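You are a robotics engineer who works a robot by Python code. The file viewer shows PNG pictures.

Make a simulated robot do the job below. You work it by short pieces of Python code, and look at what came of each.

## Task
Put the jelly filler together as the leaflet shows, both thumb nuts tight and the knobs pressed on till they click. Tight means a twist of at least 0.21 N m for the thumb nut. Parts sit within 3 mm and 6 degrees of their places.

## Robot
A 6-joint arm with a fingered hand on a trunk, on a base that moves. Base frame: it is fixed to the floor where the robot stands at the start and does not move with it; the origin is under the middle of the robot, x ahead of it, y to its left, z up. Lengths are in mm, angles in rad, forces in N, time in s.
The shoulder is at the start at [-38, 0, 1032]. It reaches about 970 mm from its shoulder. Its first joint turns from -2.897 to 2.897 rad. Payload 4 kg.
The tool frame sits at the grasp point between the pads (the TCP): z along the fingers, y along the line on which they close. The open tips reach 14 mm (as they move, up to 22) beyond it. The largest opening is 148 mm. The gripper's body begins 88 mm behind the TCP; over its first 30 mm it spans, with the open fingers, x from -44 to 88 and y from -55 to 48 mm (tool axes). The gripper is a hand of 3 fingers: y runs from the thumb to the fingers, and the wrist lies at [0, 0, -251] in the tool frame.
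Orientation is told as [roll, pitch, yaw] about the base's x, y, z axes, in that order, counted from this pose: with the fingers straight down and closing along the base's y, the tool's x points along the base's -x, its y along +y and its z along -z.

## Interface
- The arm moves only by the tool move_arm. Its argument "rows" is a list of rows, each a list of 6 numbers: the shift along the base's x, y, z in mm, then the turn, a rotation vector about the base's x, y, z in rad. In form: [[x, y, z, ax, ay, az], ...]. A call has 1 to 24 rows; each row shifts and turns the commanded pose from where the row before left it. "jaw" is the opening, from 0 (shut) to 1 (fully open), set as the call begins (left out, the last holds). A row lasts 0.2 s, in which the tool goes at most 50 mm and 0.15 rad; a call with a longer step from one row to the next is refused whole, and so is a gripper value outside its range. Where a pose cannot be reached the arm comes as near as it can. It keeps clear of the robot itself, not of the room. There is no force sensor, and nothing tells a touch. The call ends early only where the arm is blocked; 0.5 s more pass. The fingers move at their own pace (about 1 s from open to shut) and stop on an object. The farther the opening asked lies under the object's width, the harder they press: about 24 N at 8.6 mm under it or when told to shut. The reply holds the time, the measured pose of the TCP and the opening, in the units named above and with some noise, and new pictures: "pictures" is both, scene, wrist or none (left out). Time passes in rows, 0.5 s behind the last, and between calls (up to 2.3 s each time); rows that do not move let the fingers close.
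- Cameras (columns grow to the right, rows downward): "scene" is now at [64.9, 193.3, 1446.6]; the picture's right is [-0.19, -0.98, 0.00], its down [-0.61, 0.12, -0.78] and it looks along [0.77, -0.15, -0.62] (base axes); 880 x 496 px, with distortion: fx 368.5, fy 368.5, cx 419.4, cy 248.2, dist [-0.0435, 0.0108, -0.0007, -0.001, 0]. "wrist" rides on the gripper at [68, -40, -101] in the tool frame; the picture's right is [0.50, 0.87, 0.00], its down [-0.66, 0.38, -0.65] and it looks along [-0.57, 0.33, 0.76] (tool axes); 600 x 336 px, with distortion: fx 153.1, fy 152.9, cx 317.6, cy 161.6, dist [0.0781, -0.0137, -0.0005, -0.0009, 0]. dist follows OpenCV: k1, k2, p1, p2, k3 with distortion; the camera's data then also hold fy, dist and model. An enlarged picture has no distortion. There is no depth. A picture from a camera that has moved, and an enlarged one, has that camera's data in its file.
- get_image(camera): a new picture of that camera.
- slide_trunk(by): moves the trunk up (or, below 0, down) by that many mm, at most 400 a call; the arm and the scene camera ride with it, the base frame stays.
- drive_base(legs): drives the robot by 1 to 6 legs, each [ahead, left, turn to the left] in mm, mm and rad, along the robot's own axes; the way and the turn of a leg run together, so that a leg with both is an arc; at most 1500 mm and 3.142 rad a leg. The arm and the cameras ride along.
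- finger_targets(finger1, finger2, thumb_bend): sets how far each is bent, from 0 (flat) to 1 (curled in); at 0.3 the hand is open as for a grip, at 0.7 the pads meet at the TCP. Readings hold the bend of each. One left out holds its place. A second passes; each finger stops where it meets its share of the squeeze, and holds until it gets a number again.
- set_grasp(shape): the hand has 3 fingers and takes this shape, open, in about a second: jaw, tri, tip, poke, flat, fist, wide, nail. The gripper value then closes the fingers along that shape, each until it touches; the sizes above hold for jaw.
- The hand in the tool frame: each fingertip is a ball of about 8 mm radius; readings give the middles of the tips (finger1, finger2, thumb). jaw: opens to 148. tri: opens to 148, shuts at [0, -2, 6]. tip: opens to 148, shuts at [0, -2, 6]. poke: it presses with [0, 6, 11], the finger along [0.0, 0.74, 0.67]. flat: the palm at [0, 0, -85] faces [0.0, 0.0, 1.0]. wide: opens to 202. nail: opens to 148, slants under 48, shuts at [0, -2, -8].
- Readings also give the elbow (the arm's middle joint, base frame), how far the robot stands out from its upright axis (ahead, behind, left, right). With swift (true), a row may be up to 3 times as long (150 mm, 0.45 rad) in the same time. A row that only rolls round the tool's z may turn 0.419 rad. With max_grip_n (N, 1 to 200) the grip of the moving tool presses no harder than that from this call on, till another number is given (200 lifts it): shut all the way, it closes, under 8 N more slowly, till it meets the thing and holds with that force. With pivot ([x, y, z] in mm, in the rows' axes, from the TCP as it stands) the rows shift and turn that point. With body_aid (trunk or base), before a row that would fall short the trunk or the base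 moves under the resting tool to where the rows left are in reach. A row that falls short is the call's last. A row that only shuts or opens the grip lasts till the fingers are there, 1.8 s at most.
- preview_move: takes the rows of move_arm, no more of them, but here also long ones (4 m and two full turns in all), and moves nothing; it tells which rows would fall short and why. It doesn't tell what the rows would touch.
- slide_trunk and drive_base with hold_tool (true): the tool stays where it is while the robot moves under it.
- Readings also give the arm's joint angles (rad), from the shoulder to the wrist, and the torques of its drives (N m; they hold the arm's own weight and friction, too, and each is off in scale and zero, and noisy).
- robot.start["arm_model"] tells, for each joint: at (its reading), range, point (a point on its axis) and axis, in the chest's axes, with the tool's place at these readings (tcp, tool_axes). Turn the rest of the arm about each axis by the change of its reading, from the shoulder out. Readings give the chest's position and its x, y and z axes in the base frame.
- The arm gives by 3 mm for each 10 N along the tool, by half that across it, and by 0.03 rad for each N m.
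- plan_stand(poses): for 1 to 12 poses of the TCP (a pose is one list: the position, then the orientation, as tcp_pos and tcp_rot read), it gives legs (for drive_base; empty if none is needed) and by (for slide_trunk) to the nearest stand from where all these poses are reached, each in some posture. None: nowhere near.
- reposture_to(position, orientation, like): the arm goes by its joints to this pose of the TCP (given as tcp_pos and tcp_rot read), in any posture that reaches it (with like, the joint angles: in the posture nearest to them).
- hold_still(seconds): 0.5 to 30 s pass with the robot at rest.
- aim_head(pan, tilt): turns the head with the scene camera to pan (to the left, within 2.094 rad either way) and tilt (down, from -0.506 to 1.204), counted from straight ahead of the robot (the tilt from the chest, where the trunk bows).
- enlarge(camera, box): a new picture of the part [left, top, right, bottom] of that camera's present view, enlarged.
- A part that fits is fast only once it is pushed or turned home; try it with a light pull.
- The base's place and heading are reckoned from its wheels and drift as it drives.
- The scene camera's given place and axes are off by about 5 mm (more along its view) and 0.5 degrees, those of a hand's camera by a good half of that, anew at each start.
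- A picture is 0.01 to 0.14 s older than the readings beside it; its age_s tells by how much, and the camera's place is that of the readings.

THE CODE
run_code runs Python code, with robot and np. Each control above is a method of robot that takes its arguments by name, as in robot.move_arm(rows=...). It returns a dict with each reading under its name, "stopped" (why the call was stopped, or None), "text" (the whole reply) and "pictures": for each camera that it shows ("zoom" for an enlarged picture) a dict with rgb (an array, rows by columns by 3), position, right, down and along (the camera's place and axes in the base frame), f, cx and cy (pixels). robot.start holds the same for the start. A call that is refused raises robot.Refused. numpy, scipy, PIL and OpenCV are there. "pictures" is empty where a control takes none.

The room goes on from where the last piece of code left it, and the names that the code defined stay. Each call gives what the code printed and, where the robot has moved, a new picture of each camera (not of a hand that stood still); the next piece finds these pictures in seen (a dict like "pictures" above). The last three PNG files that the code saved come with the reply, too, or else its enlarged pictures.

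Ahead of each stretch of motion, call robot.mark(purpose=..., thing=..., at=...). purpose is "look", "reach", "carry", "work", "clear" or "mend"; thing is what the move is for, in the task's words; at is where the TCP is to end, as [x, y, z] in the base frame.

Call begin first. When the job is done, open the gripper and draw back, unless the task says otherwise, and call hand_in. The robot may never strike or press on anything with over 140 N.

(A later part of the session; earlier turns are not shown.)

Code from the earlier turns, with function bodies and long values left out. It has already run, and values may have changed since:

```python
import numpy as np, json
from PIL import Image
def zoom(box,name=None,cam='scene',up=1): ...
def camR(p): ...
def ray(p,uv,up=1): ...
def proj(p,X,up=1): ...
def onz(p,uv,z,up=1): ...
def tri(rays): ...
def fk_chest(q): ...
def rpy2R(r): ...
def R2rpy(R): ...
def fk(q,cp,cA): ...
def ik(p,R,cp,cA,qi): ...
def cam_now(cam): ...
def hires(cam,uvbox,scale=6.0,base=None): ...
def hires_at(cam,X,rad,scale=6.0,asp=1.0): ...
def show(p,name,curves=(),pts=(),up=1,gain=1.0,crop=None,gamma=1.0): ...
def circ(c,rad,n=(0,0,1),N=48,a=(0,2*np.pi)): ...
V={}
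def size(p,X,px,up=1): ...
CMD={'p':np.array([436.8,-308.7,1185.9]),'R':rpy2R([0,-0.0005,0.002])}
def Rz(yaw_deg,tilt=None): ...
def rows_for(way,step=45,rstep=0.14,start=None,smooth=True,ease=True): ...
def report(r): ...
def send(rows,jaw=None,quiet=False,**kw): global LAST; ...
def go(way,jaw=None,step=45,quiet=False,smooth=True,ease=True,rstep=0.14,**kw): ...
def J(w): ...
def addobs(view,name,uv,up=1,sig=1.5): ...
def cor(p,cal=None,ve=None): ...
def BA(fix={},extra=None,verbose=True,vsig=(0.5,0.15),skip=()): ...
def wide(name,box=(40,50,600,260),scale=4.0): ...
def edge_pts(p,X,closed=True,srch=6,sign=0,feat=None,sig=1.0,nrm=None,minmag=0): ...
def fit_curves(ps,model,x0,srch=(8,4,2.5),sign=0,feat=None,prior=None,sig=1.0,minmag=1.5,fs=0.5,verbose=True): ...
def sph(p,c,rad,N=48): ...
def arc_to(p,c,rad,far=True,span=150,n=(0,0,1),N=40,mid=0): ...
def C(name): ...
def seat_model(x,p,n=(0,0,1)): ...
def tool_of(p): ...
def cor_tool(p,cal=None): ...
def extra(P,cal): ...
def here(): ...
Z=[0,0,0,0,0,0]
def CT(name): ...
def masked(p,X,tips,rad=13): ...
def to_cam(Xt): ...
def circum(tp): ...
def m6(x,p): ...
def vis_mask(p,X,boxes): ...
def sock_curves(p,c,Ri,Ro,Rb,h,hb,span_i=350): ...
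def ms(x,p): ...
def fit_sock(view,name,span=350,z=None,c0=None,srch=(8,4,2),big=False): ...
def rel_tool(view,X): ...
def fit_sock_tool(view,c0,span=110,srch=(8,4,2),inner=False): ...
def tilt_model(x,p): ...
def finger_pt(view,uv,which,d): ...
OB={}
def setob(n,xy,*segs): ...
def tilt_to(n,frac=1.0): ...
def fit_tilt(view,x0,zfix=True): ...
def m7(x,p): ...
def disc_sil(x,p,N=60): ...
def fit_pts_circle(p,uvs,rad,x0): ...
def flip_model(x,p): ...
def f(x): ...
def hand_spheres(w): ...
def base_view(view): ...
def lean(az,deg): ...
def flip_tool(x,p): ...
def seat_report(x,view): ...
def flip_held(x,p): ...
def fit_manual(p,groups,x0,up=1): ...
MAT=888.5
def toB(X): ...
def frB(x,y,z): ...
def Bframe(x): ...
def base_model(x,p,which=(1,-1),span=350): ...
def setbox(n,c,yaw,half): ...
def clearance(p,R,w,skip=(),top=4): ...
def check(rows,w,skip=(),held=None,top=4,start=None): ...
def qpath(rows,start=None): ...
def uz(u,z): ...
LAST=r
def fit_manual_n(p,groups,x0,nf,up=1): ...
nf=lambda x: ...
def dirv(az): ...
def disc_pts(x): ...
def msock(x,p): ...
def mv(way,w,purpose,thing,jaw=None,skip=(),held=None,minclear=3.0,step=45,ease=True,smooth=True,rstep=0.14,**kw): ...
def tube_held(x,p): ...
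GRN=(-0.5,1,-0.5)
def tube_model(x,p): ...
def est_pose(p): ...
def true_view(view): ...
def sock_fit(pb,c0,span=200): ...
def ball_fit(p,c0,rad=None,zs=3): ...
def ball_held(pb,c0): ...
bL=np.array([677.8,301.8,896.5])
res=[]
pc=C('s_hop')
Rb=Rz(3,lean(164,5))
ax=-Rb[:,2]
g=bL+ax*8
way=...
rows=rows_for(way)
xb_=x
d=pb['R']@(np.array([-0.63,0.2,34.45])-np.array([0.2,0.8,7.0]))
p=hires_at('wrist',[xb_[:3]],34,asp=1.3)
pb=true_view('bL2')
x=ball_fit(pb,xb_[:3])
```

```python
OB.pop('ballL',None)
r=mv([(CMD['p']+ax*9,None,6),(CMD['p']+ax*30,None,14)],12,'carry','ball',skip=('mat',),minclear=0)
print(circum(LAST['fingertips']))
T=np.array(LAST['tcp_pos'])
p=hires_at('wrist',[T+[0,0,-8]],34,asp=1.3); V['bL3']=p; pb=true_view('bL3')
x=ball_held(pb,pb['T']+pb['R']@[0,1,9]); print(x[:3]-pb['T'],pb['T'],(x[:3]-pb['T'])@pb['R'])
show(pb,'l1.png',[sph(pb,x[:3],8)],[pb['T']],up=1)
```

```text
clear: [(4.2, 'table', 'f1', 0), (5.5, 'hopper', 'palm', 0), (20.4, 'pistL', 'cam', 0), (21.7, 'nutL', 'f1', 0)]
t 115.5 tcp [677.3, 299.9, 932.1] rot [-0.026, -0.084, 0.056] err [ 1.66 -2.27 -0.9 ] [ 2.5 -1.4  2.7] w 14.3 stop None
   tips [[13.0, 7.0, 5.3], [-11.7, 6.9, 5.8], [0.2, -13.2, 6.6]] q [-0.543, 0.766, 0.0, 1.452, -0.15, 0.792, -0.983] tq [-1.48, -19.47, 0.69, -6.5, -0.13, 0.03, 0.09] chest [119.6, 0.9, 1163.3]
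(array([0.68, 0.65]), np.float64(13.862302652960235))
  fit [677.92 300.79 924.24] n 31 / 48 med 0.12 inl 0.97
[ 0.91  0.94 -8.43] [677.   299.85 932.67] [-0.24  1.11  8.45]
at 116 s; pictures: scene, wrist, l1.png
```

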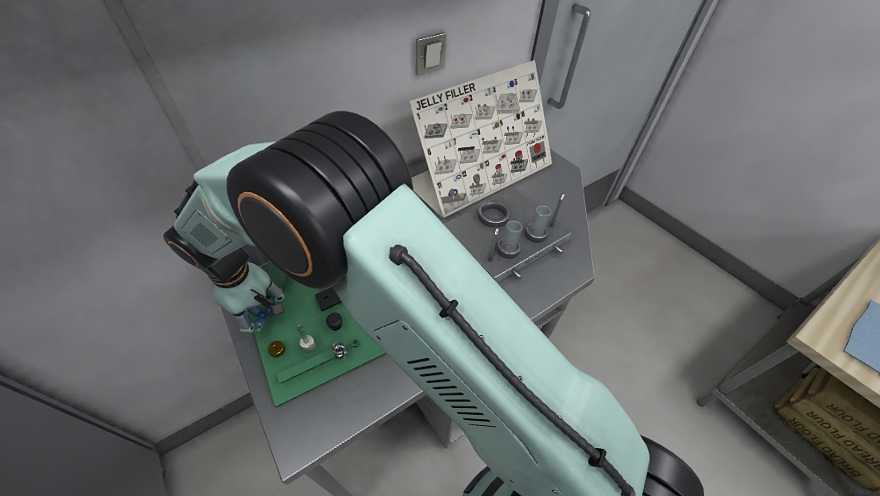

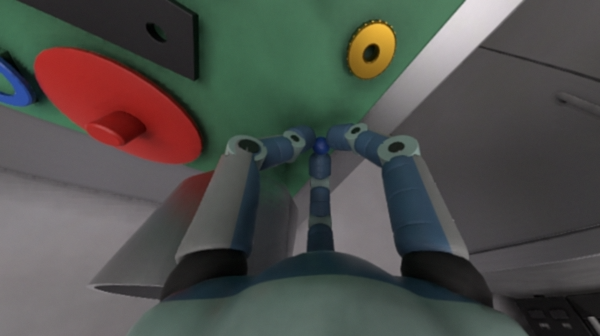

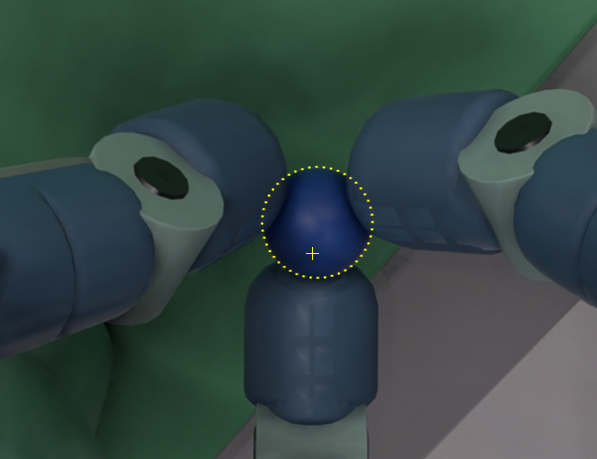

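```python
tg=np.array([622.3-0.2,-250.3-1.0,1010.0]); RL=Rz(-5)
r=mv([(CMD['p']+ax*45+[-3,0,0],None,35),([645,225,1025],None,42),([630,-150,1046],RL,46),([624,-232,1042],RL,35),(tg+[0,1,16],None,22),(tg,None,12)],12,'carry','ball',held=(8,17),skip=('tubeL',),minclear=3)
T=np.array(LAST['tcp_pos'])
p=hires_at('wrist',[T+[0,0,-14]],40,asp=1.3); V['bL4']=p; pb=true_view('bL4')
x=ball_held(pb,pb['T']+pb['R']@[0,1,9]); print(x[:3]-pb['T'],pb['T'])
show(pb,'l1.png',[sph(pb,x[:3],8),circ([622.3,-250.3,991.3],18),circ([622.3,-250.3,991.3],13.75)],[pb['T']],up=1)
```

```text
clear: [(8.0, 'rodL', 'held', 14), (18.4, 'hopper', 'f2', 0), (33.8, 'mat', 'f1', 0), (37.3, 'table', 'f1', 0)]
t 119.5 tcp [623.6, -252.9, 1010.0] rot [-0.005, 0.0, -0.084] err [ 1.5 -1.6  0. ] [-5.   0.4  3.3] w 14.4 stop None
   tips [[13.0, 7.0, 5.3], [-11.7, 6.9, 5.8], [0.2, -13.2, 6.6]] q [0.503, 0.525, 0.0, 1.649, 0.049, 0.89, -2.016] tq [-0.18, -17.7, 0.49, -6.47, -0.17, -0.08, 0.11] chest [120.9, 1.3, 1163.2]
  fit [ 623.98 -251.21 1000.43] n 31 / 48 med 0.38 inl 0.9
[ 0.9   1.39 -9.19] [ 623.08 -252.59 1009.62]
at 120 s; pictures: scene, wrist, l1.png
```

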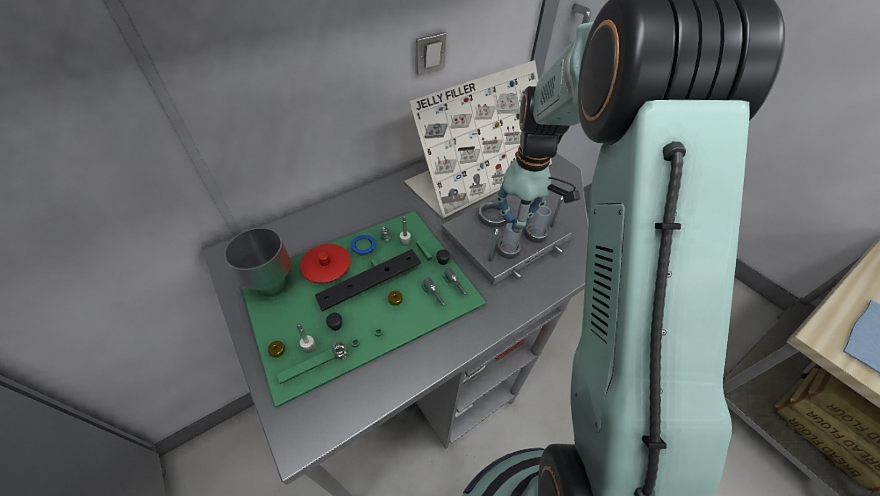

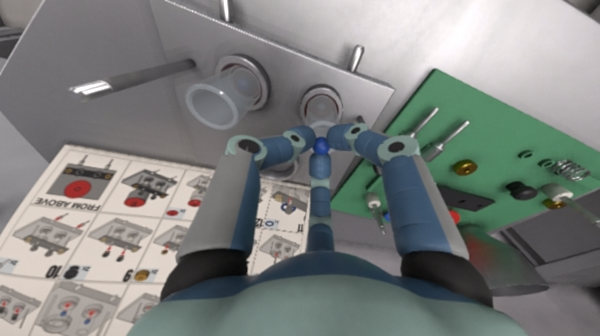

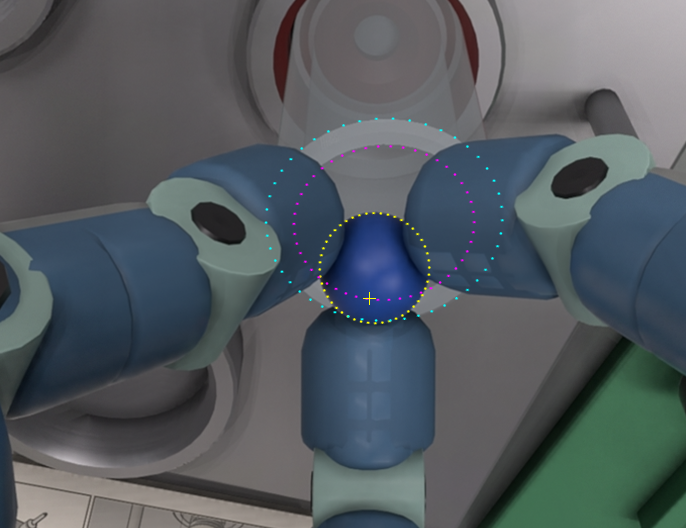

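```python
robot.mark(purpose='clear',thing='ball',at=list(map(float,CMD['p'])))
r=send([Z],jaw=J(28),pictures='none')
p=hires_at('wrist',[[622.3,-250.3,991],[622.3,-250.3,920],[634.6,-339.1,991],[634.6,-339.1,920]],26); V['bL5']=p; pb=true_view('bL5')
show(pb,'l1.png',[circ([622.3,-250.3,991.3],18),circ([634.6,-339.1,991.3],18)],[],up=1)
p=hires_at('scene',[[550.2,181.2,902]],32); V['s_sL']=p; pc=C('s_sL'); a=show(pc,None,[circ([550.2,181.2,888.5],12),circ([550.2,181.2,916],12)],up=3); a0=show(pc,None,up=3)
p=hires_at('scene',[[803.2,-12.1,902]],42); V['s_sR']=p; pc=C('s_sR'); b=show(pc,None,[circ([803.2,-12.1,888.5],12),circ([803.2,-12.1,916],12)],up=3); b0=show(pc,None,up=3)
def hcat(ims):
    h=max(i.shape[0] for i in ims); return np.hstack([np.pad(i,((0,h-i.shape[0]),(0,4),(0,0))) for i in ims])
Image.fromarray(hcat([a,a0])).save('l2.png'); Image.fromarray(hcat([b,b0])).save('l3.png')
```

```text
t 120.5 tcp [623.8, -252.8, 1010.4] rot [-0.005, -0.002, -0.084] err [ 1.7 -1.5  0.4] [-5.2 -1.6  3.3] w 27.3 stop None
   tips [[18.5, 11.2, 6.4], [-19.0, 11.0, 5.6], [-0.2, -22.1, 5.7]] q [0.503, 0.524, 0.0, 1.649, 0.047, 0.89, -2.016] tq [0.52, -17.15, 0.53, -6.39, -0.05, -0.02, 0.08] chest [120.9, 1.3, 1163.2]
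at 121 s; pictures: scene, wrist, l1.png, l2.png, l3.png
```

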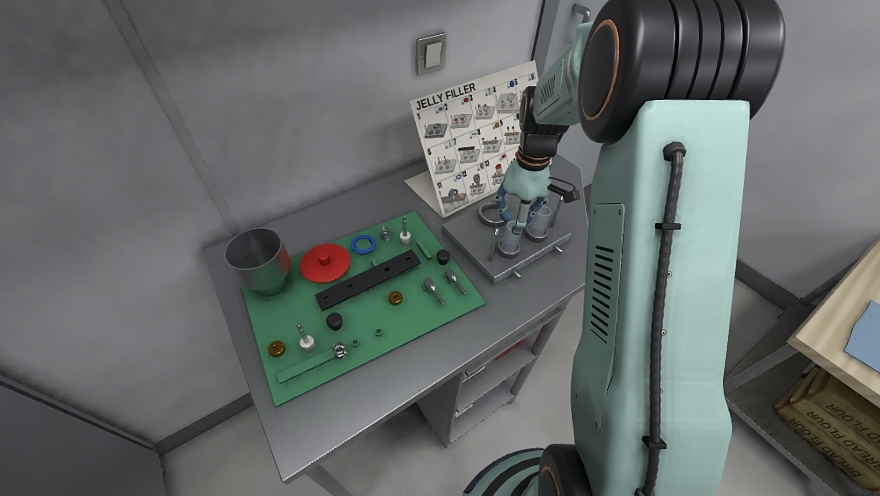

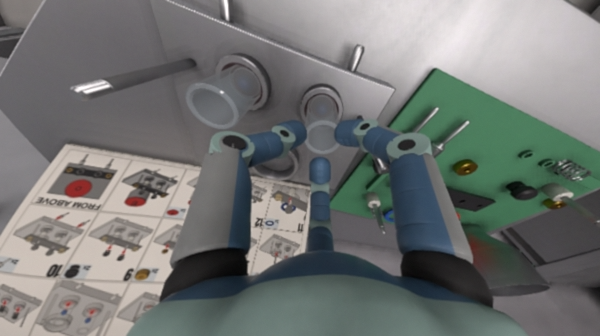

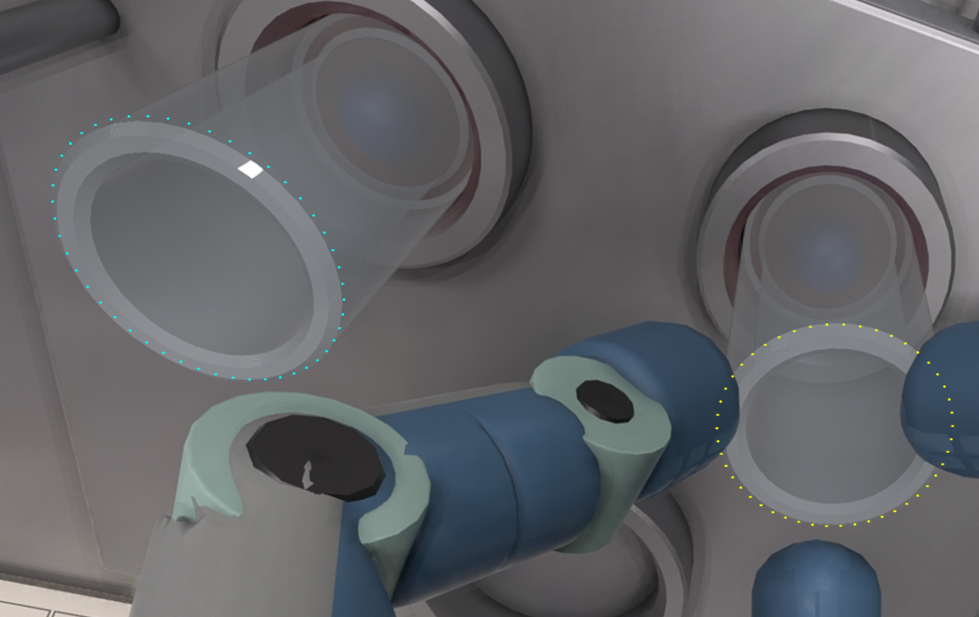

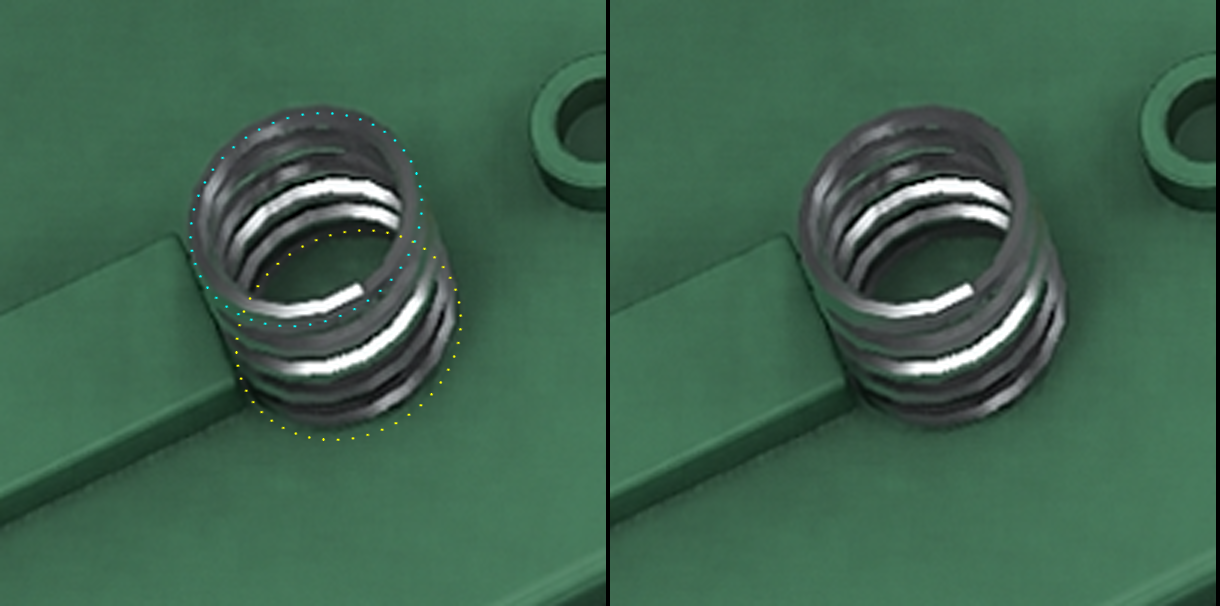

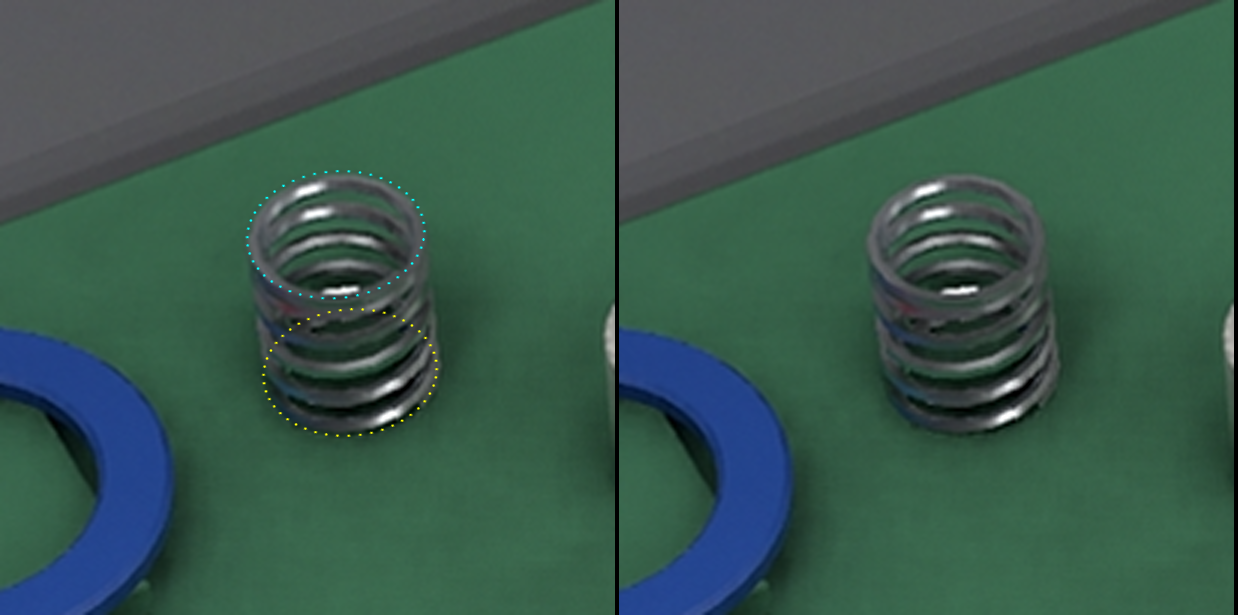

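```python
def rim_fit(pb,c0,zs=5,r_out=18.0,r_in=13.75,verbose=True):
    def m(x,p): return [(circ([x[0],x[1],x[2]-0.3],r_out,N=64),{}),(circ(x[:3],x[3],N=64),{})]
    x=fit_curves(pb,m,np.r_[c0,r_in],srch=(8,4,2),prior=lambda y:[(y[2]-c0[2])*zs],verbose=verbose); return x,[c[0] for c in m(x,pb)]
pb=true_view('bL5')
xL,cL=rim_fit(pb,[622.3,-250.3,991.3]); xR,cR=rim_fit(pb,[634.6,-339.1,991.3])
rim_fit(pb,[622.3,-250.3,991.3],0.01); rim_fit(pb,[634.6,-339.1,991.3],0.01)
show(pb,'l1.png',cL+cR,[],up=1)
pb=true_view('bR5'); rim_fit(pb,[634.6,-339.1,991.3]); rim_fit(pb,[634.6,-339.1,991.3],0.01)
sR=np.array([803.4,-12.2,914.5]); sL=np.array([551.2,181.0,914.5])
setob('sprR',sR,(12,888,915)); setob('sprL',sL,(12,888,915)); setob('pistR',[765.9,-49.9],(13,888,916),(5,888,977)); setob('pistL',[590.2,233.7],(13,888,916),(5,888,977))
for psi in (-10,0,10,16,25): print(psi,clearance(sR+[0,0,1.5],Rz(psi),40,skip=('sprR','mat','table'),top=2))
for psi in (-70,-60,-50,-40,-30,-20): print(psi,clearance(sL+[0,0,1.5],Rz(psi),40,skip=('sprL','mat','table'),top=2))
```

```text
fit [ 623.48 -249.73  988.43   14.12] n 77 / 128 med 0.36 inl 0.79
  fit [ 635.57 -339.41  991.11   13.46] n 104 / 128 med 0.33 inl 0.93
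  fit [ 623.49 -249.72  988.42   14.13] n 77 / 128 med 0.36 inl 0.79
  fit [ 635.61 -339.44  991.03   13.47] n 104 / 128 med 0.32 inl 0.94
  fit [ 636.5  -338.36  988.     14.12] n 75 / 128 med 0.38 inl 0.8
  fit [ 636.51 -338.36  987.99   14.12] n 75 / 128 med 0.37 inl 0.8
-10 [(7.6, 'gasket', 'f1'), (9.6, 'pistR', 'th')]
0 [(11.9, 'gasket', 'f1'), (15.2, 'pistR', 'th')]
10 [(14.0, 'gasket', 'f2'), (20.9, 'pistR', 'th')]
16 [(11.3, 'gasket', 'f2'), (23.4, 'pistR', 'f1')]
25 [(7.5, 'gasket', 'f2'), (18.1, 'pistR', 'f1')]
-70 [(9.9, 'ringA', 'f2'), (11.8, 'pistL', 'f1')]
-60 [(6.5, 'knobL', 'f2'), (13.4, 'ringA', 'f2')]
-50 [(2.4, 'knobL', 'f2'), (17.2, 'ringA', 'f2')]
-40 [(0.6, 'knobL', 'f2'), (15.3, 'ringA', 'th')]
-30 [(1.4, 'knobL', 'f2'), (11.6, 'ringA', 'th')]
-20 [(4.7, 'knobL', 'f2'), (8.5, 'ringA', 'th')]
at 121 s; pictures: l1.png
```

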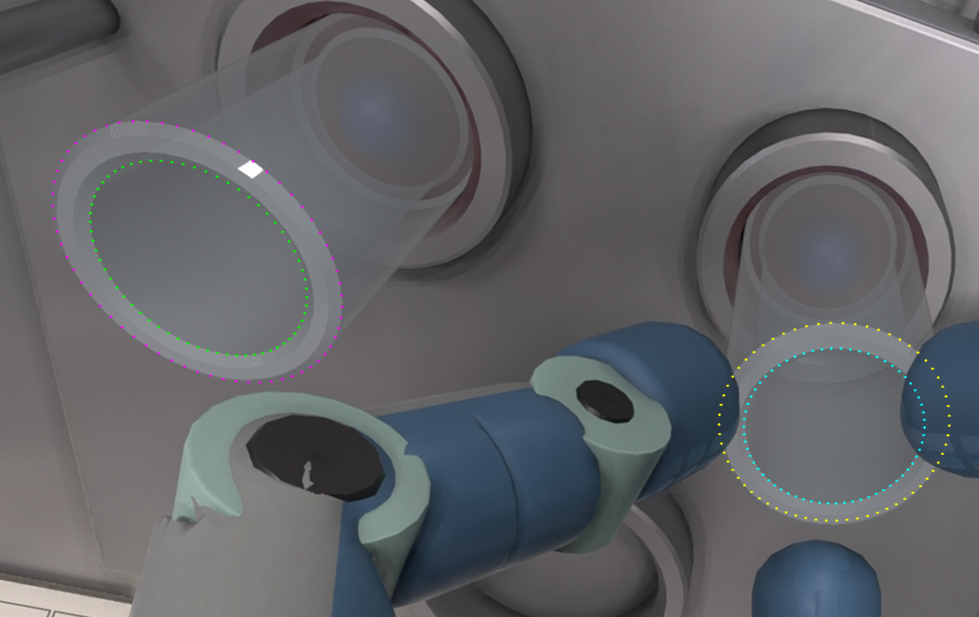

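```python
def rim_fit(pb,c0,verbose=True,srch=(8,4,2)):
    def m(x,p): return [(circ([x[0],x[1],c0[2]-0.3],x[2],N=64),{}),(circ([x[0],x[1],c0[2]],x[3],N=64),{})]
    x=fit_curves(pb,m,np.r_[c0[:2],17.7,13.75],srch=srch,verbose=verbose); return np.r_[x[:2],c0[2]],[c[0] for c in m(x,pb)]
rim_fit(true_view('bL5'),[622.3,-250.3,991.3]); rim_fit(true_view('bR5'),[634.6,-339.1,991.3])
Rs=Rz(10); g=sR+[0,0,1.5]
way=[([628,-243,1042],None,30),([680,-170,1045],None,45),([790,-30,1015],Rs,45),(g+[0,0,65],Rs,35),(g+[0,0,24],Rs,22)]
print(np.round(qpath(rows_for(way))[[0,-1]],2))
r=mv(way,40,'reach','spring',jaw=40,skip=('sprR',),minclear=4)
p=hires_at('wrist',[sR-[0,0,13]],36,asp=1.3); V['sR0']=p; pb=true_view('sR0')
print(pb['T'])
show(pb,'l1.png',[circ(sR-[0,0,1],12),circ([sR[0],sR[1],889.5],12)],[],up=1.5)
```

```text
fit [ 621.88 -250.59   17.58   13.79] n 77 / 128 med 0.37 inl 0.79
  fit [ 634.41 -337.94   17.51   13.74] n 78 / 128 med 0.34 inl 0.78
[[ 0.49  0.51  1.63  0.05  0.93 -2.    0.  ]
 [ 0.02  0.92  1.09  0.    1.05 -1.77  0.  ]]
clear: [(9.6, 'rodL', 'f1', 2), (10.6, 'tubeL', 'th', 0), (22.8, 'pistR', 'th', 8), (30.7, 'gasket', 'f2', 11)]
t 123.4 tcp [804.1, -14.1, 940.8] rot [-0.001, -0.001, 0.173] err [ 0.7 -1.9  0.8] [-0.8 -1.2 -1.5] w 39.1 stop None
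   tips [[24.3, 13.3, 6.2], [-23.6, 13.9, 6.2], [0.3, -28.0, 6.4]] q [0.026, 0.915, 0.0, 1.094, 0.003, 1.045, -1.77] tq [-0.6, -21.83, 0.52, -6.9, -0.04, -0.07, 0.13] chest [120.9, 1.3, 1163.2]
[804.37 -14.03 940.04]
at 123 s; pictures: scene, wrist, l1.png
```

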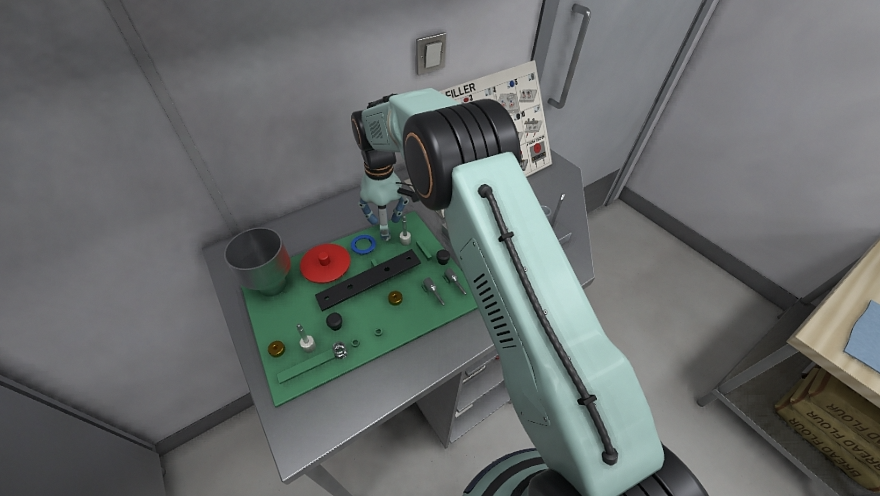

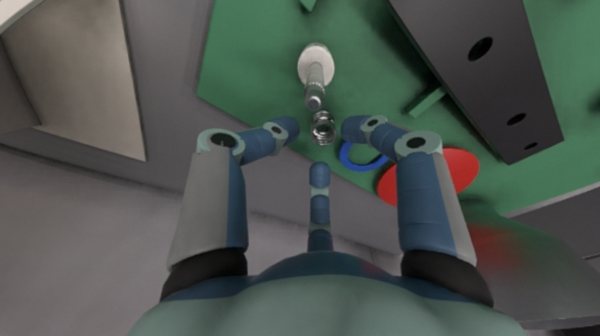

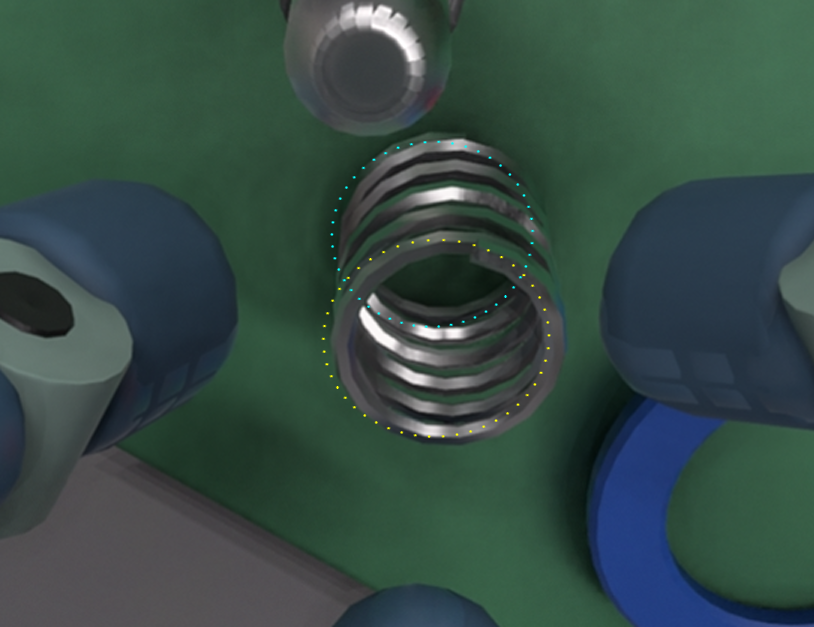

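```python
def spr_model(x,p):
    return [(arc_to(p,[x[0],x[1],x[2]-1.1],x[3],False,200),{'feat':GRN,'sign':1}),(arc_to(p,[x[0],x[1],MAT+1.1],x[3],True,130),{'feat':GRN,'sign':1})]
x=fit_curves(pb,spr_model,np.r_[sR,12.3],srch=(12,6,3)); xs=x
show(pb,'l1.png',[c[0] for c in spr_model(x,pb)],[],up=1.5)
pc=C('s_sR'); x2=fit_curves(pc,spr_model,np.r_[sR,12.3],srch=(4,3,2))
pc=C('s_sL'); x3=fit_curves(pc,spr_model,np.r_[sL,12.3],srch=(4,3,2))
print(xs[:3]-pb['T'])
```

```text
  fit [803.93  -9.64 912.86  12.55] n 61 / 80 med 0.64 inl 0.69
  fit [802.33 -11.87 917.62  12.06] n 37 / 80 med 0.25 inl 0.89
  fit [551.19 181.16 914.43  11.59] n 38 / 80 med 0.34 inl 0.74
[ -0.44   4.39 -27.18]
at 123 s; pictures: l1.png
```

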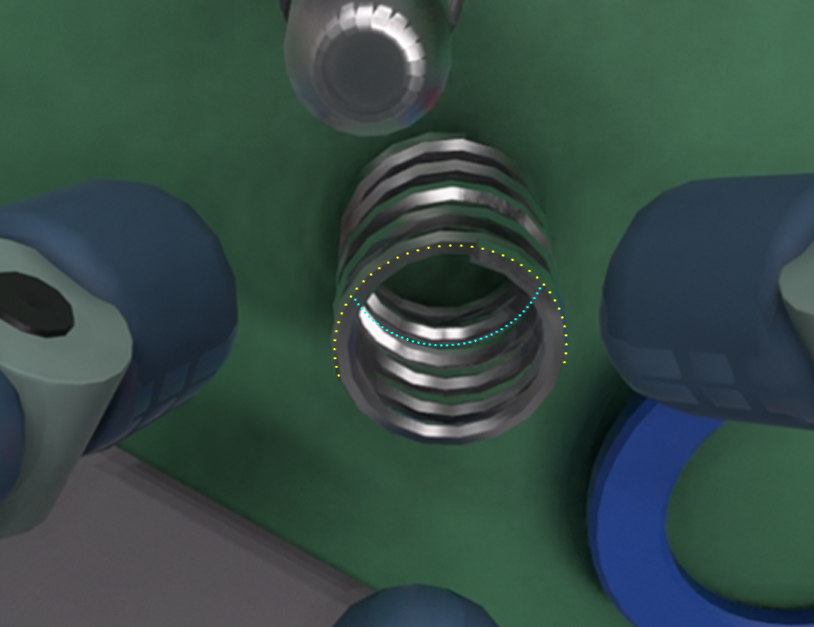

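```python
def spr_model(x,p):
    return [(arc_to(p,[x[0],x[1],x[2]-1.1],x[3],True,190),{'feat':GRN,'sign':1}),(arc_to(p,[x[0],x[1],MAT+1.1],x[3],False,150),{'feat':GRN,'sign':1})]
x=fit_curves(pb,spr_model,np.r_[sR+[-0.5,1,0],12.3],srch=(10,5,3)); xs=x
show(pb,'l1.png',[c[0] for c in spr_model(x,pb)],[],up=1.5)
pc=C('s_sR'); x2=fit_curves(pc,spr_model,np.r_[sR,12.3],srch=(4,3,2))
pc=C('s_sL'); x3=fit_curves(pc,spr_model,np.r_[sL,12.3],srch=(4,3,2))
print(xs[:3]-pb['T'])
```

```text
fit [802.37 -11.15 915.99  12.24] n 71 / 80 med 0.36 inl 0.86
  fit [802.63 -11.96 916.9   12.03] n 80 / 80 med 0.26 inl 0.92
  fit [551.19 181.29 917.31  11.87] n 80 / 80 med 0.18 inl 0.94
[ -2.     2.88 -24.04]
at 123 s; pictures: l1.png
```

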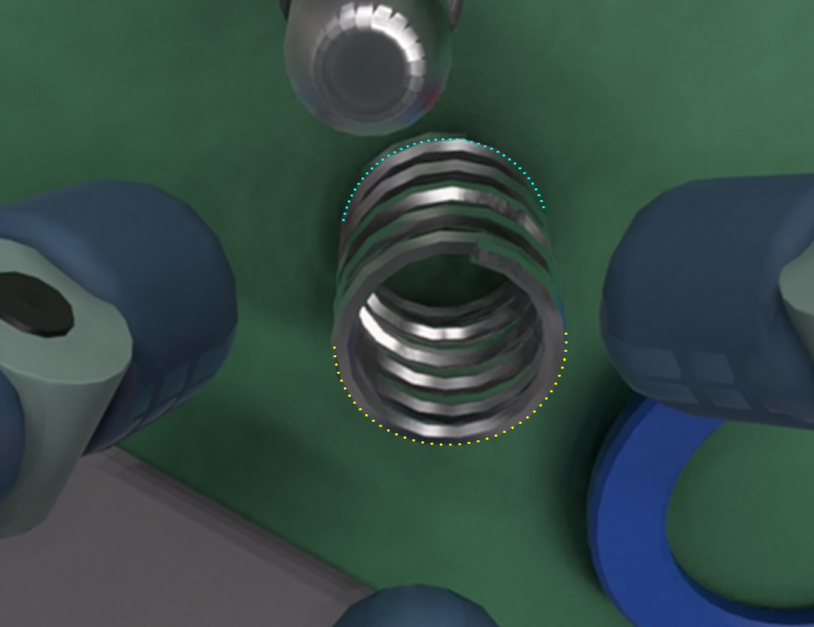

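```python
d=np.array([-2.0,2.8,0])-pb['R']@np.array([0.2,0.8,0]); d[2]=917.0-pb['T'][2]
r=mv([(CMD['p']+d*[1,1,0.45],None,12),(CMD['p']+d,None,10)],36,'reach','spring',jaw=36,skip=('sprR','mat'),minclear=3,max_grip_n=5)
p=hires_at('wrist',[sR-[0,0,13]],36,asp=1.3); V['sR1']=p; pb=true_view('sR1'); print(pb['T'])
x=fit_curves(pb,spr_model,xs,srch=(10,5,3)); print(x[:3]-pb['T'])
show(pb,'l1.png',[c[0] for c in spr_model(x,pb)],[],up=1.2)
```

```text
clear: [(12.3, 'gasket', 'f2', 2), (17.7, 'table', 'f1', 2), (19.7, 'pistR', 'th', 2), (78.1, 'lid', 'f2', 2)]
t 124.5 tcp [804.1, -11.4, 915.0] rot [-0.001, -0.001, 0.173] err [ 2.37 -1.25 -1.96] [-0.8 -1.2 -1.5] w 35.7 stop None
   tips [[23.3, 13.9, 5.7], [-21.4, 12.8, 6.2], [-0.2, -26.4, 5.9]] q [0.023, 0.944, 0.0, 1.108, 0.002, 1.002, -1.766] tq [-0.45, -22.78, 0.54, -6.74, -0.1, -0.1, 0.12] chest [120.9, 1.3, 1163.2]
[803.7  -11.83 915.79]
  fit [802.45 -11.62 916.44  12.08] n 49 / 80 med 0.43 inl 0.82
[-1.25  0.21  0.66]
at 124 s; pictures: scene, wrist, l1.png
```

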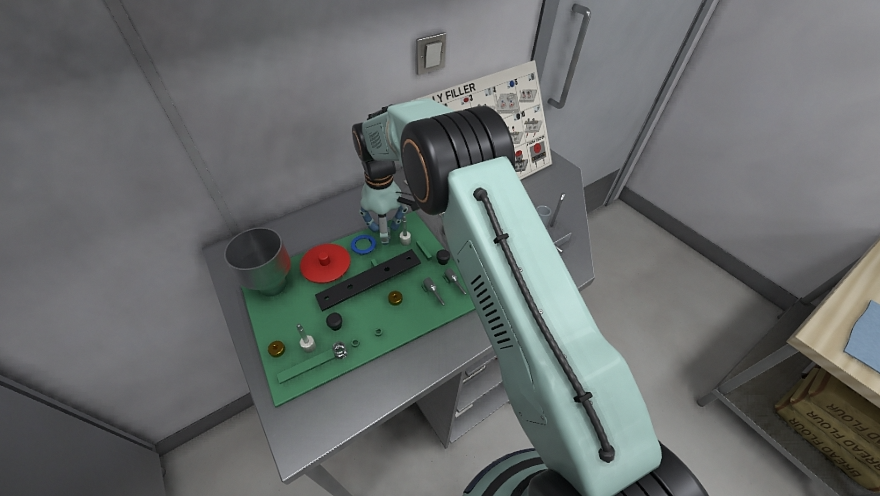

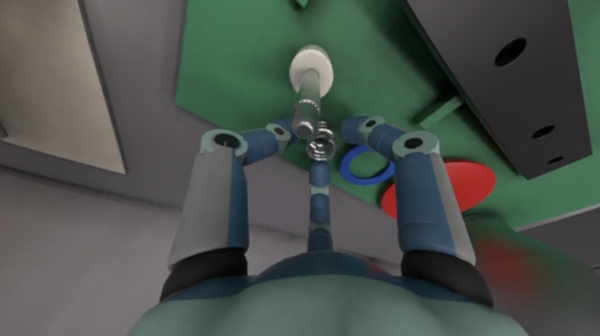

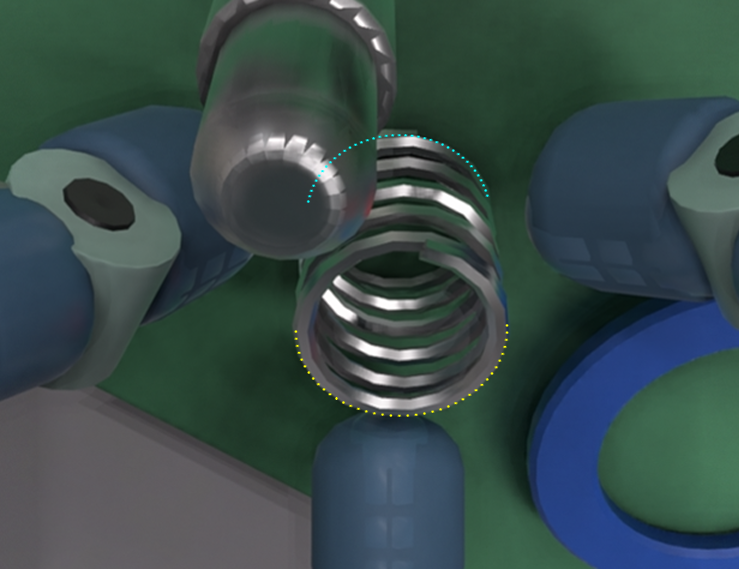

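```python
r=send([Z],jaw=J(15),pictures='none',max_grip_n=5); print(circum(LAST['fingertips']))
OB.pop('sprR',None)
r=mv([(CMD['p']+[0,0,10],None,8),(CMD['p']+[0,0,78],None,25)],24,'carry','spring',skip=('mat',),minclear=3)
print(circum(LAST['fingertips']))
T=np.array(LAST['tcp_pos'])
p=hires_at('wrist',[T-[0,0,13]],32,asp=1.3); V['sR2']=p; pt=CT('sR2')
def spr_held(x,p):
    a=np.array([x[3],x[4],1.]);a/=np.linalg.norm(a); top=x[:3]
    return [(arc_to(p,top+a*1.1,12.1,True,190,-a),{}),(arc_to(p,top+a*26.9,12.1,False,110,-a),{}),(arc_to(p,top+a*1.1,9.8,True,300,-a),{})][:2]
x=fit_curves(pt,spr_held,[0.5,0.8,-0.7,0,0],srch=(10,5,3),prior=lambda y:[(y[2]+0.7)*1]); 
show(pt,'l1.png',[c[0] for c in spr_held(x,pt)],[],up=1.5)
p=hires_at('scene',[T-[0,0,13]],40); V['sR2s']=p; show(p,'l2.png',up=3)
```

```text
t 125.6 tcp [804.0, -11.4, 915.2] rot [-0.001, -0.003, 0.173] err [ 2.27 -1.25 -1.76] [-0.5 -3.1 -1.5] w 22.7 stop None
   tips [[14.8, 8.6, 5.0], [-14.7, 8.8, 4.9], [0.4, -18.4, 4.9]] q [0.023, 0.942, 0.0, 1.108, 0.002, 1.002, -1.766] tq [-0.01, -21.77, 0.65, -7.13, -0.09, -0.02, 0.07] chest [120.9, 1.3, 1163.2]
(array([-0.01, -0.84]), np.float64(17.566052499906583))
clear: [(13.8, 'gasket', 'f2', 0), (19.1, 'table', 'f1', 0), (20.5, 'pistR', 'th', 0), (80.1, 'lid', 'f2', 0)]
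t 127.0 tcp [803.3, -11.8, 996.4] rot [-0.001, -0.003, 0.173] err [ 1.57 -1.65  1.44] [-0.5 -3.1 -1.5] w 22.6 stop None
   tips [[14.8, 8.6, 5.0], [-14.7, 8.8, 4.9], [0.5, -19.2, 4.8]] q [0.023, 0.838, 0.0, 1.075, 0.002, 1.138, -1.766] tq [0.37, -21.05, 0.71, -7.48, -0.09, 0.04, 0.04] chest [120.7, 1.4, 1163.2]
(array([-0.02, -1.36]), np.float64(17.851942020342243))
  fit [ 8.68 -3.9  -6.81 -0.29  0.14] n 53 / 80 med 0.93 inl 0.51
at 127 s; pictures: scene, wrist, l1.png, l2.png
```

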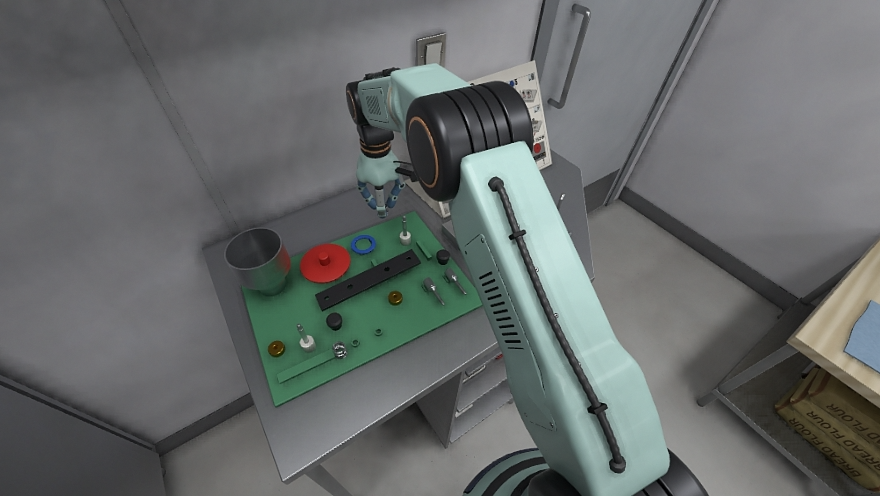

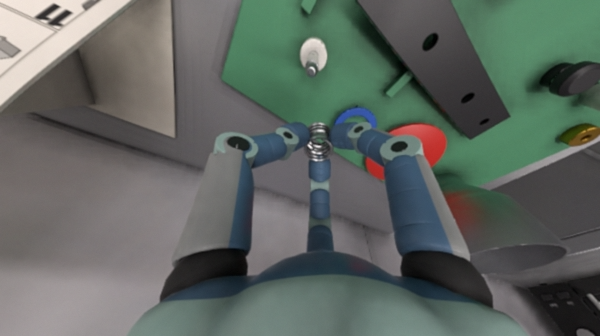

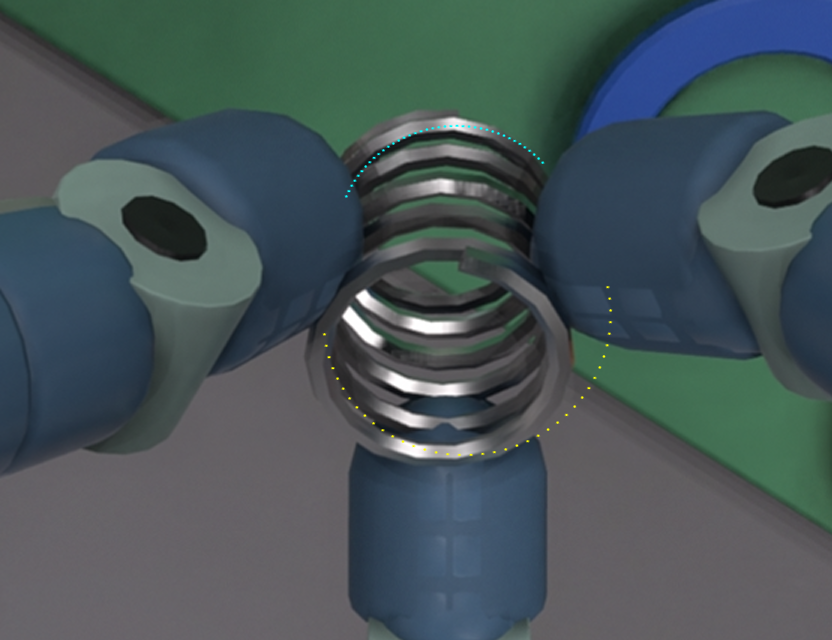

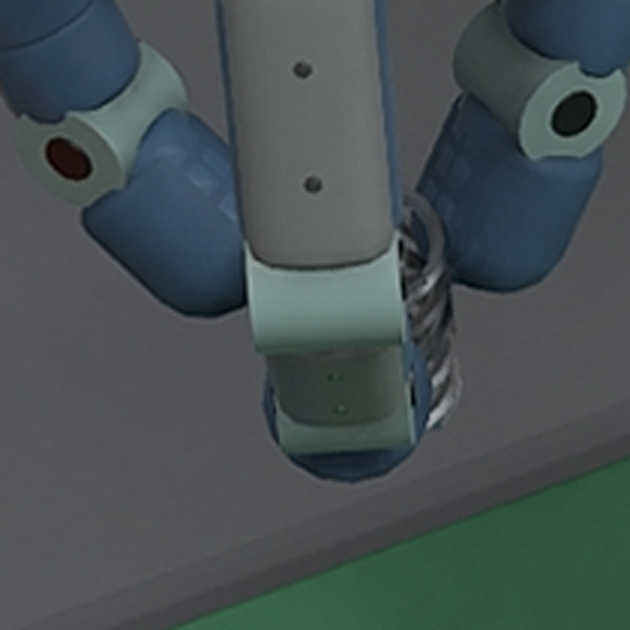

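```python
def spr_held(x,p,zt=-0.9):
    a=np.array([x[2],x[3],1.]);a/=np.linalg.norm(a); top=np.r_[x[:2],zt]
    return [(arc_to(p,top+a*1.1,12.1,True,200,-a),{}),(arc_to(p,top+a*27.3,12.1,False,100,-a),{})]
x=fit_curves(pt,spr_held,[0,-1.2,0,0],srch=(5,3,2)); xh=x
show(pt,'l1.png',[c[0] for c in spr_held(x,pt)],[],up=1.5)
print('bottom in tool',x[:2]+28*x[2:4])
```

```text
fit [ 0.9  -2.   -0.06  0.02] n 54 / 80 med 0.46 inl 0.83
bottom in tool [-0.9  -1.47]
at 127 s; pictures: l1.png
```

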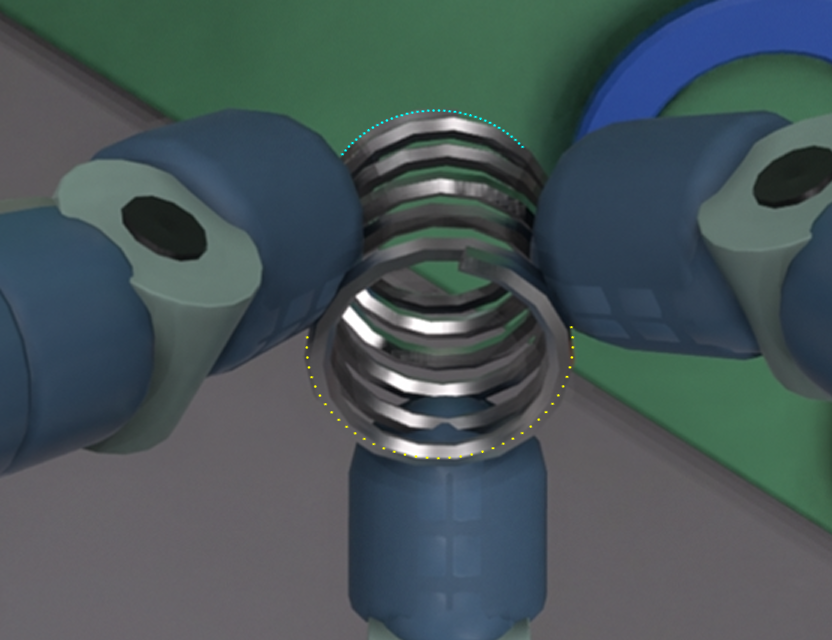

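```python
pt1=CT('sR1'); x1=fit_curves(pt1,spr_held,[1.2,0.4,0,0],srch=(5,3,2)); print('upright ref',x1)
bot_t=np.array([-0.5,-1.3,27.1])
tubeL=np.array([622.2,-250.4,991.3]); tubeR=np.array([634.6,-338.8,991.3])
tg=tubeL+[0,0,7]-Rs@bot_t
way=[([780,-55,1035],None,35),([670,-200,1052],None,45),(tg+[4,-1,14],None,28),(tg,None,12)]
r=mv(way,24,'carry','spring',held=(12.5,28),skip=('tubeL',),minclear=3)
T=np.array(LAST['tcp_pos'])
p=hires_at('wrist',[T-[0,0,22]],38,asp=1.2); V['sR3']=p; pt=CT('sR3'); pb=true_view('sR3'); print(pb['T'])
x=fit_curves(pt,spr_held,xh,srch=(3,2)); 
show(pb,'l1.png',[circ(tubeL,17.6),circ(tubeL,13.75),circ(pb['T']+pb['R']@bot_t,12.1)],[],up=1.5)
p=hires_at('scene',[T-[0,0,25]],40); V['sR3s']=p; pc=C('sR3s'); show(pc,'l2.png',[circ(tubeL,17.6),circ(pb['T']+pb['R']@bot_t,12.1)],up=3)
```

```text
fit [ 1.69 -0.18 -0.02  0.06] n 67 / 80 med 0.32 inl 0.97
upright ref [ 1.69 -0.18 -0.02  0.06]
clear: [(10.9, 'pistR', 'held', 1), (21.7, 'rodL', 'f1', 7), (49.4, 'tubeR', 'th', 10), (67.4, 'sockH', 'held', 10)]
t 129.6 tcp [622.1, -250.9, 1027.7] rot [-0.001, -0.003, 0.173] err [ 0.62 -1.69  2.3 ] [-0.5 -3.1 -1.5] w 22.9 stop None
   tips [[14.8, 8.6, 5.0], [-14.7, 8.8, 4.9], [0.5, -19.2, 4.8]] q [0.504, 0.499, 0.0, 1.637, 0.054, 0.929, -2.278] tq [0.74, -16.66, 0.63, -6.59, -0.13, -0.12, 0.1] chest [120.9, 1.3, 1163.2]
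[ 622.55 -250.85 1027.23]
  fit [ 1.15 -2.14 -0.09  0.02] n 48 / 80 med 0.57 inl 0.67
at 130 s; pictures: scene, wrist, l1.png, l2.png
```

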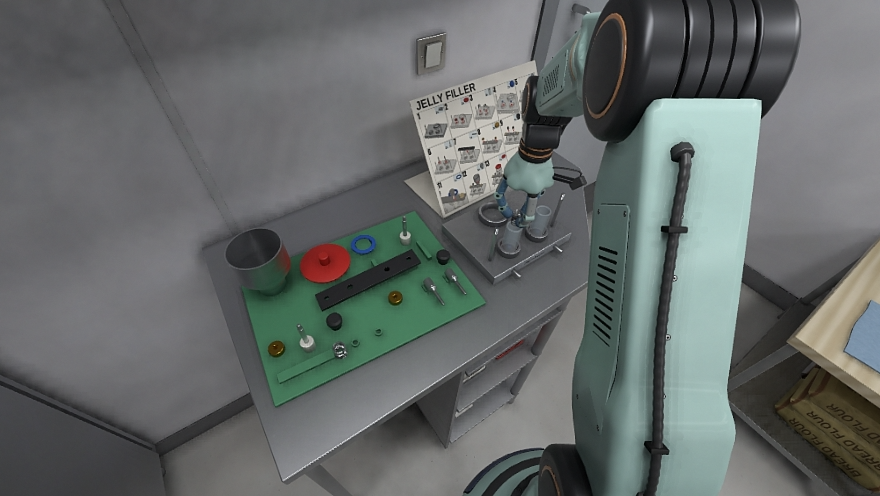

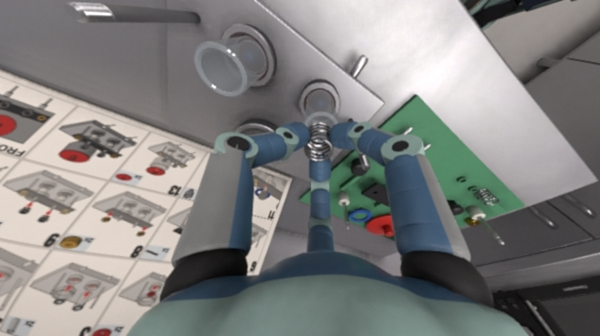

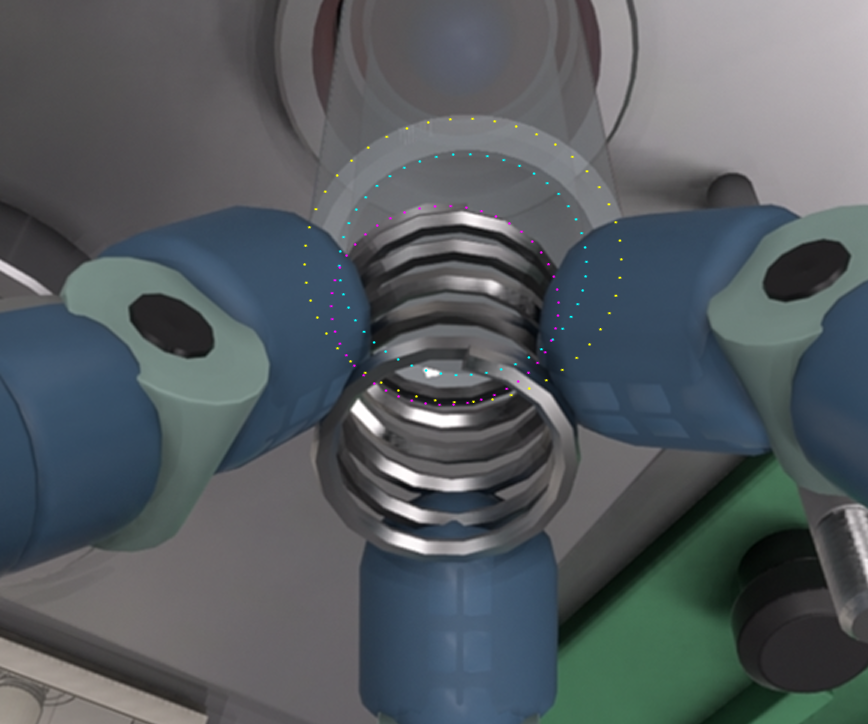

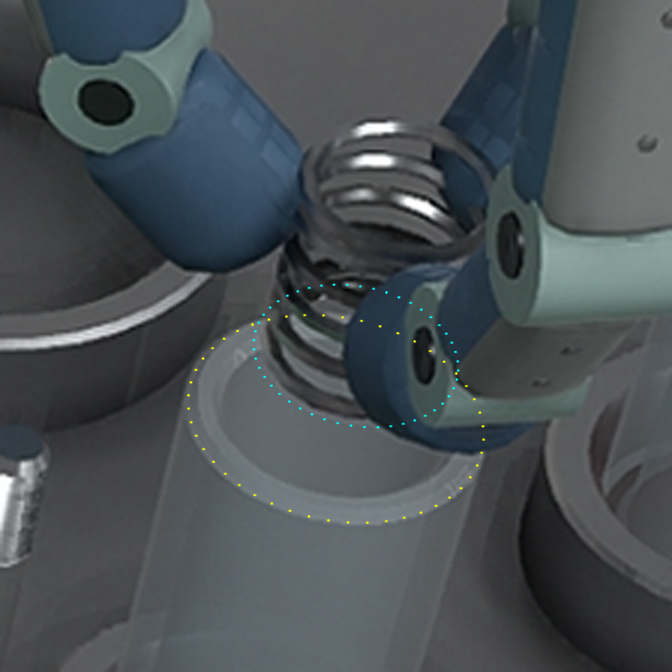

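```python
d=np.array([-1.7,2.5,0])
r=mv([(CMD['p']+d+[0,0,-5],None,6),(CMD['p']+d+[0,0,-17],None,6)],24,'carry','spring',skip=('tubeL',),minclear=3,smooth=False,ease=False)
T=np.array(LAST['tcp_pos'])
p=hires_at('wrist',[T-[0,0,16]],38,asp=1.2); V['sR4']=p; pt=CT('sR4'); pb=true_view('sR4'); print(pb['T'])
x=fit_curves(pt,spr_held,xh,srch=(3,2)); 
show(pb,'l1.png',[circ(tubeL,17.6),circ(tubeL,13.75)],[],up=1.3)
p=hires_at('scene',[T-[0,0,20]],40); V['sR4s']=p; pc=C('sR4s'); show(pc,'l2.png',[circ(tubeL,17.6)],up=3)
```

```text
clear: [(27.2, 'rodL', 'f2', 2), (43.0, 'tubeR', 'th', 2), (64.1, 'sockL', 'f1', 2), (77.0, 'sockR', 'th', 2)]
t 130.7 tcp [620.9, -248.9, 1009.1] rot [-0.001, -0.003, 0.173] err [ 1.12 -2.19  0.7 ] [-0.5 -3.1 -1.5] w 22.9 stop None
   tips [[14.8, 8.6, 5.0], [-14.7, 8.8, 4.9], [0.5, -19.2, 4.8]] q [0.501, 0.515, 0.0, 1.669, 0.056, 0.881, -2.278] tq [0.67, -17.46, 0.45, -6.29, -0.1, 0.0, 0.09] chest [120.9, 1.3, 1163.2]
[ 620.17 -248.5  1009.1 ]
  fit [ 1.19 -2.17 -0.09  0.02] n 46 / 80 med 0.49 inl 0.72
at 131 s; pictures: scene, wrist, l1.png, l2.png
```

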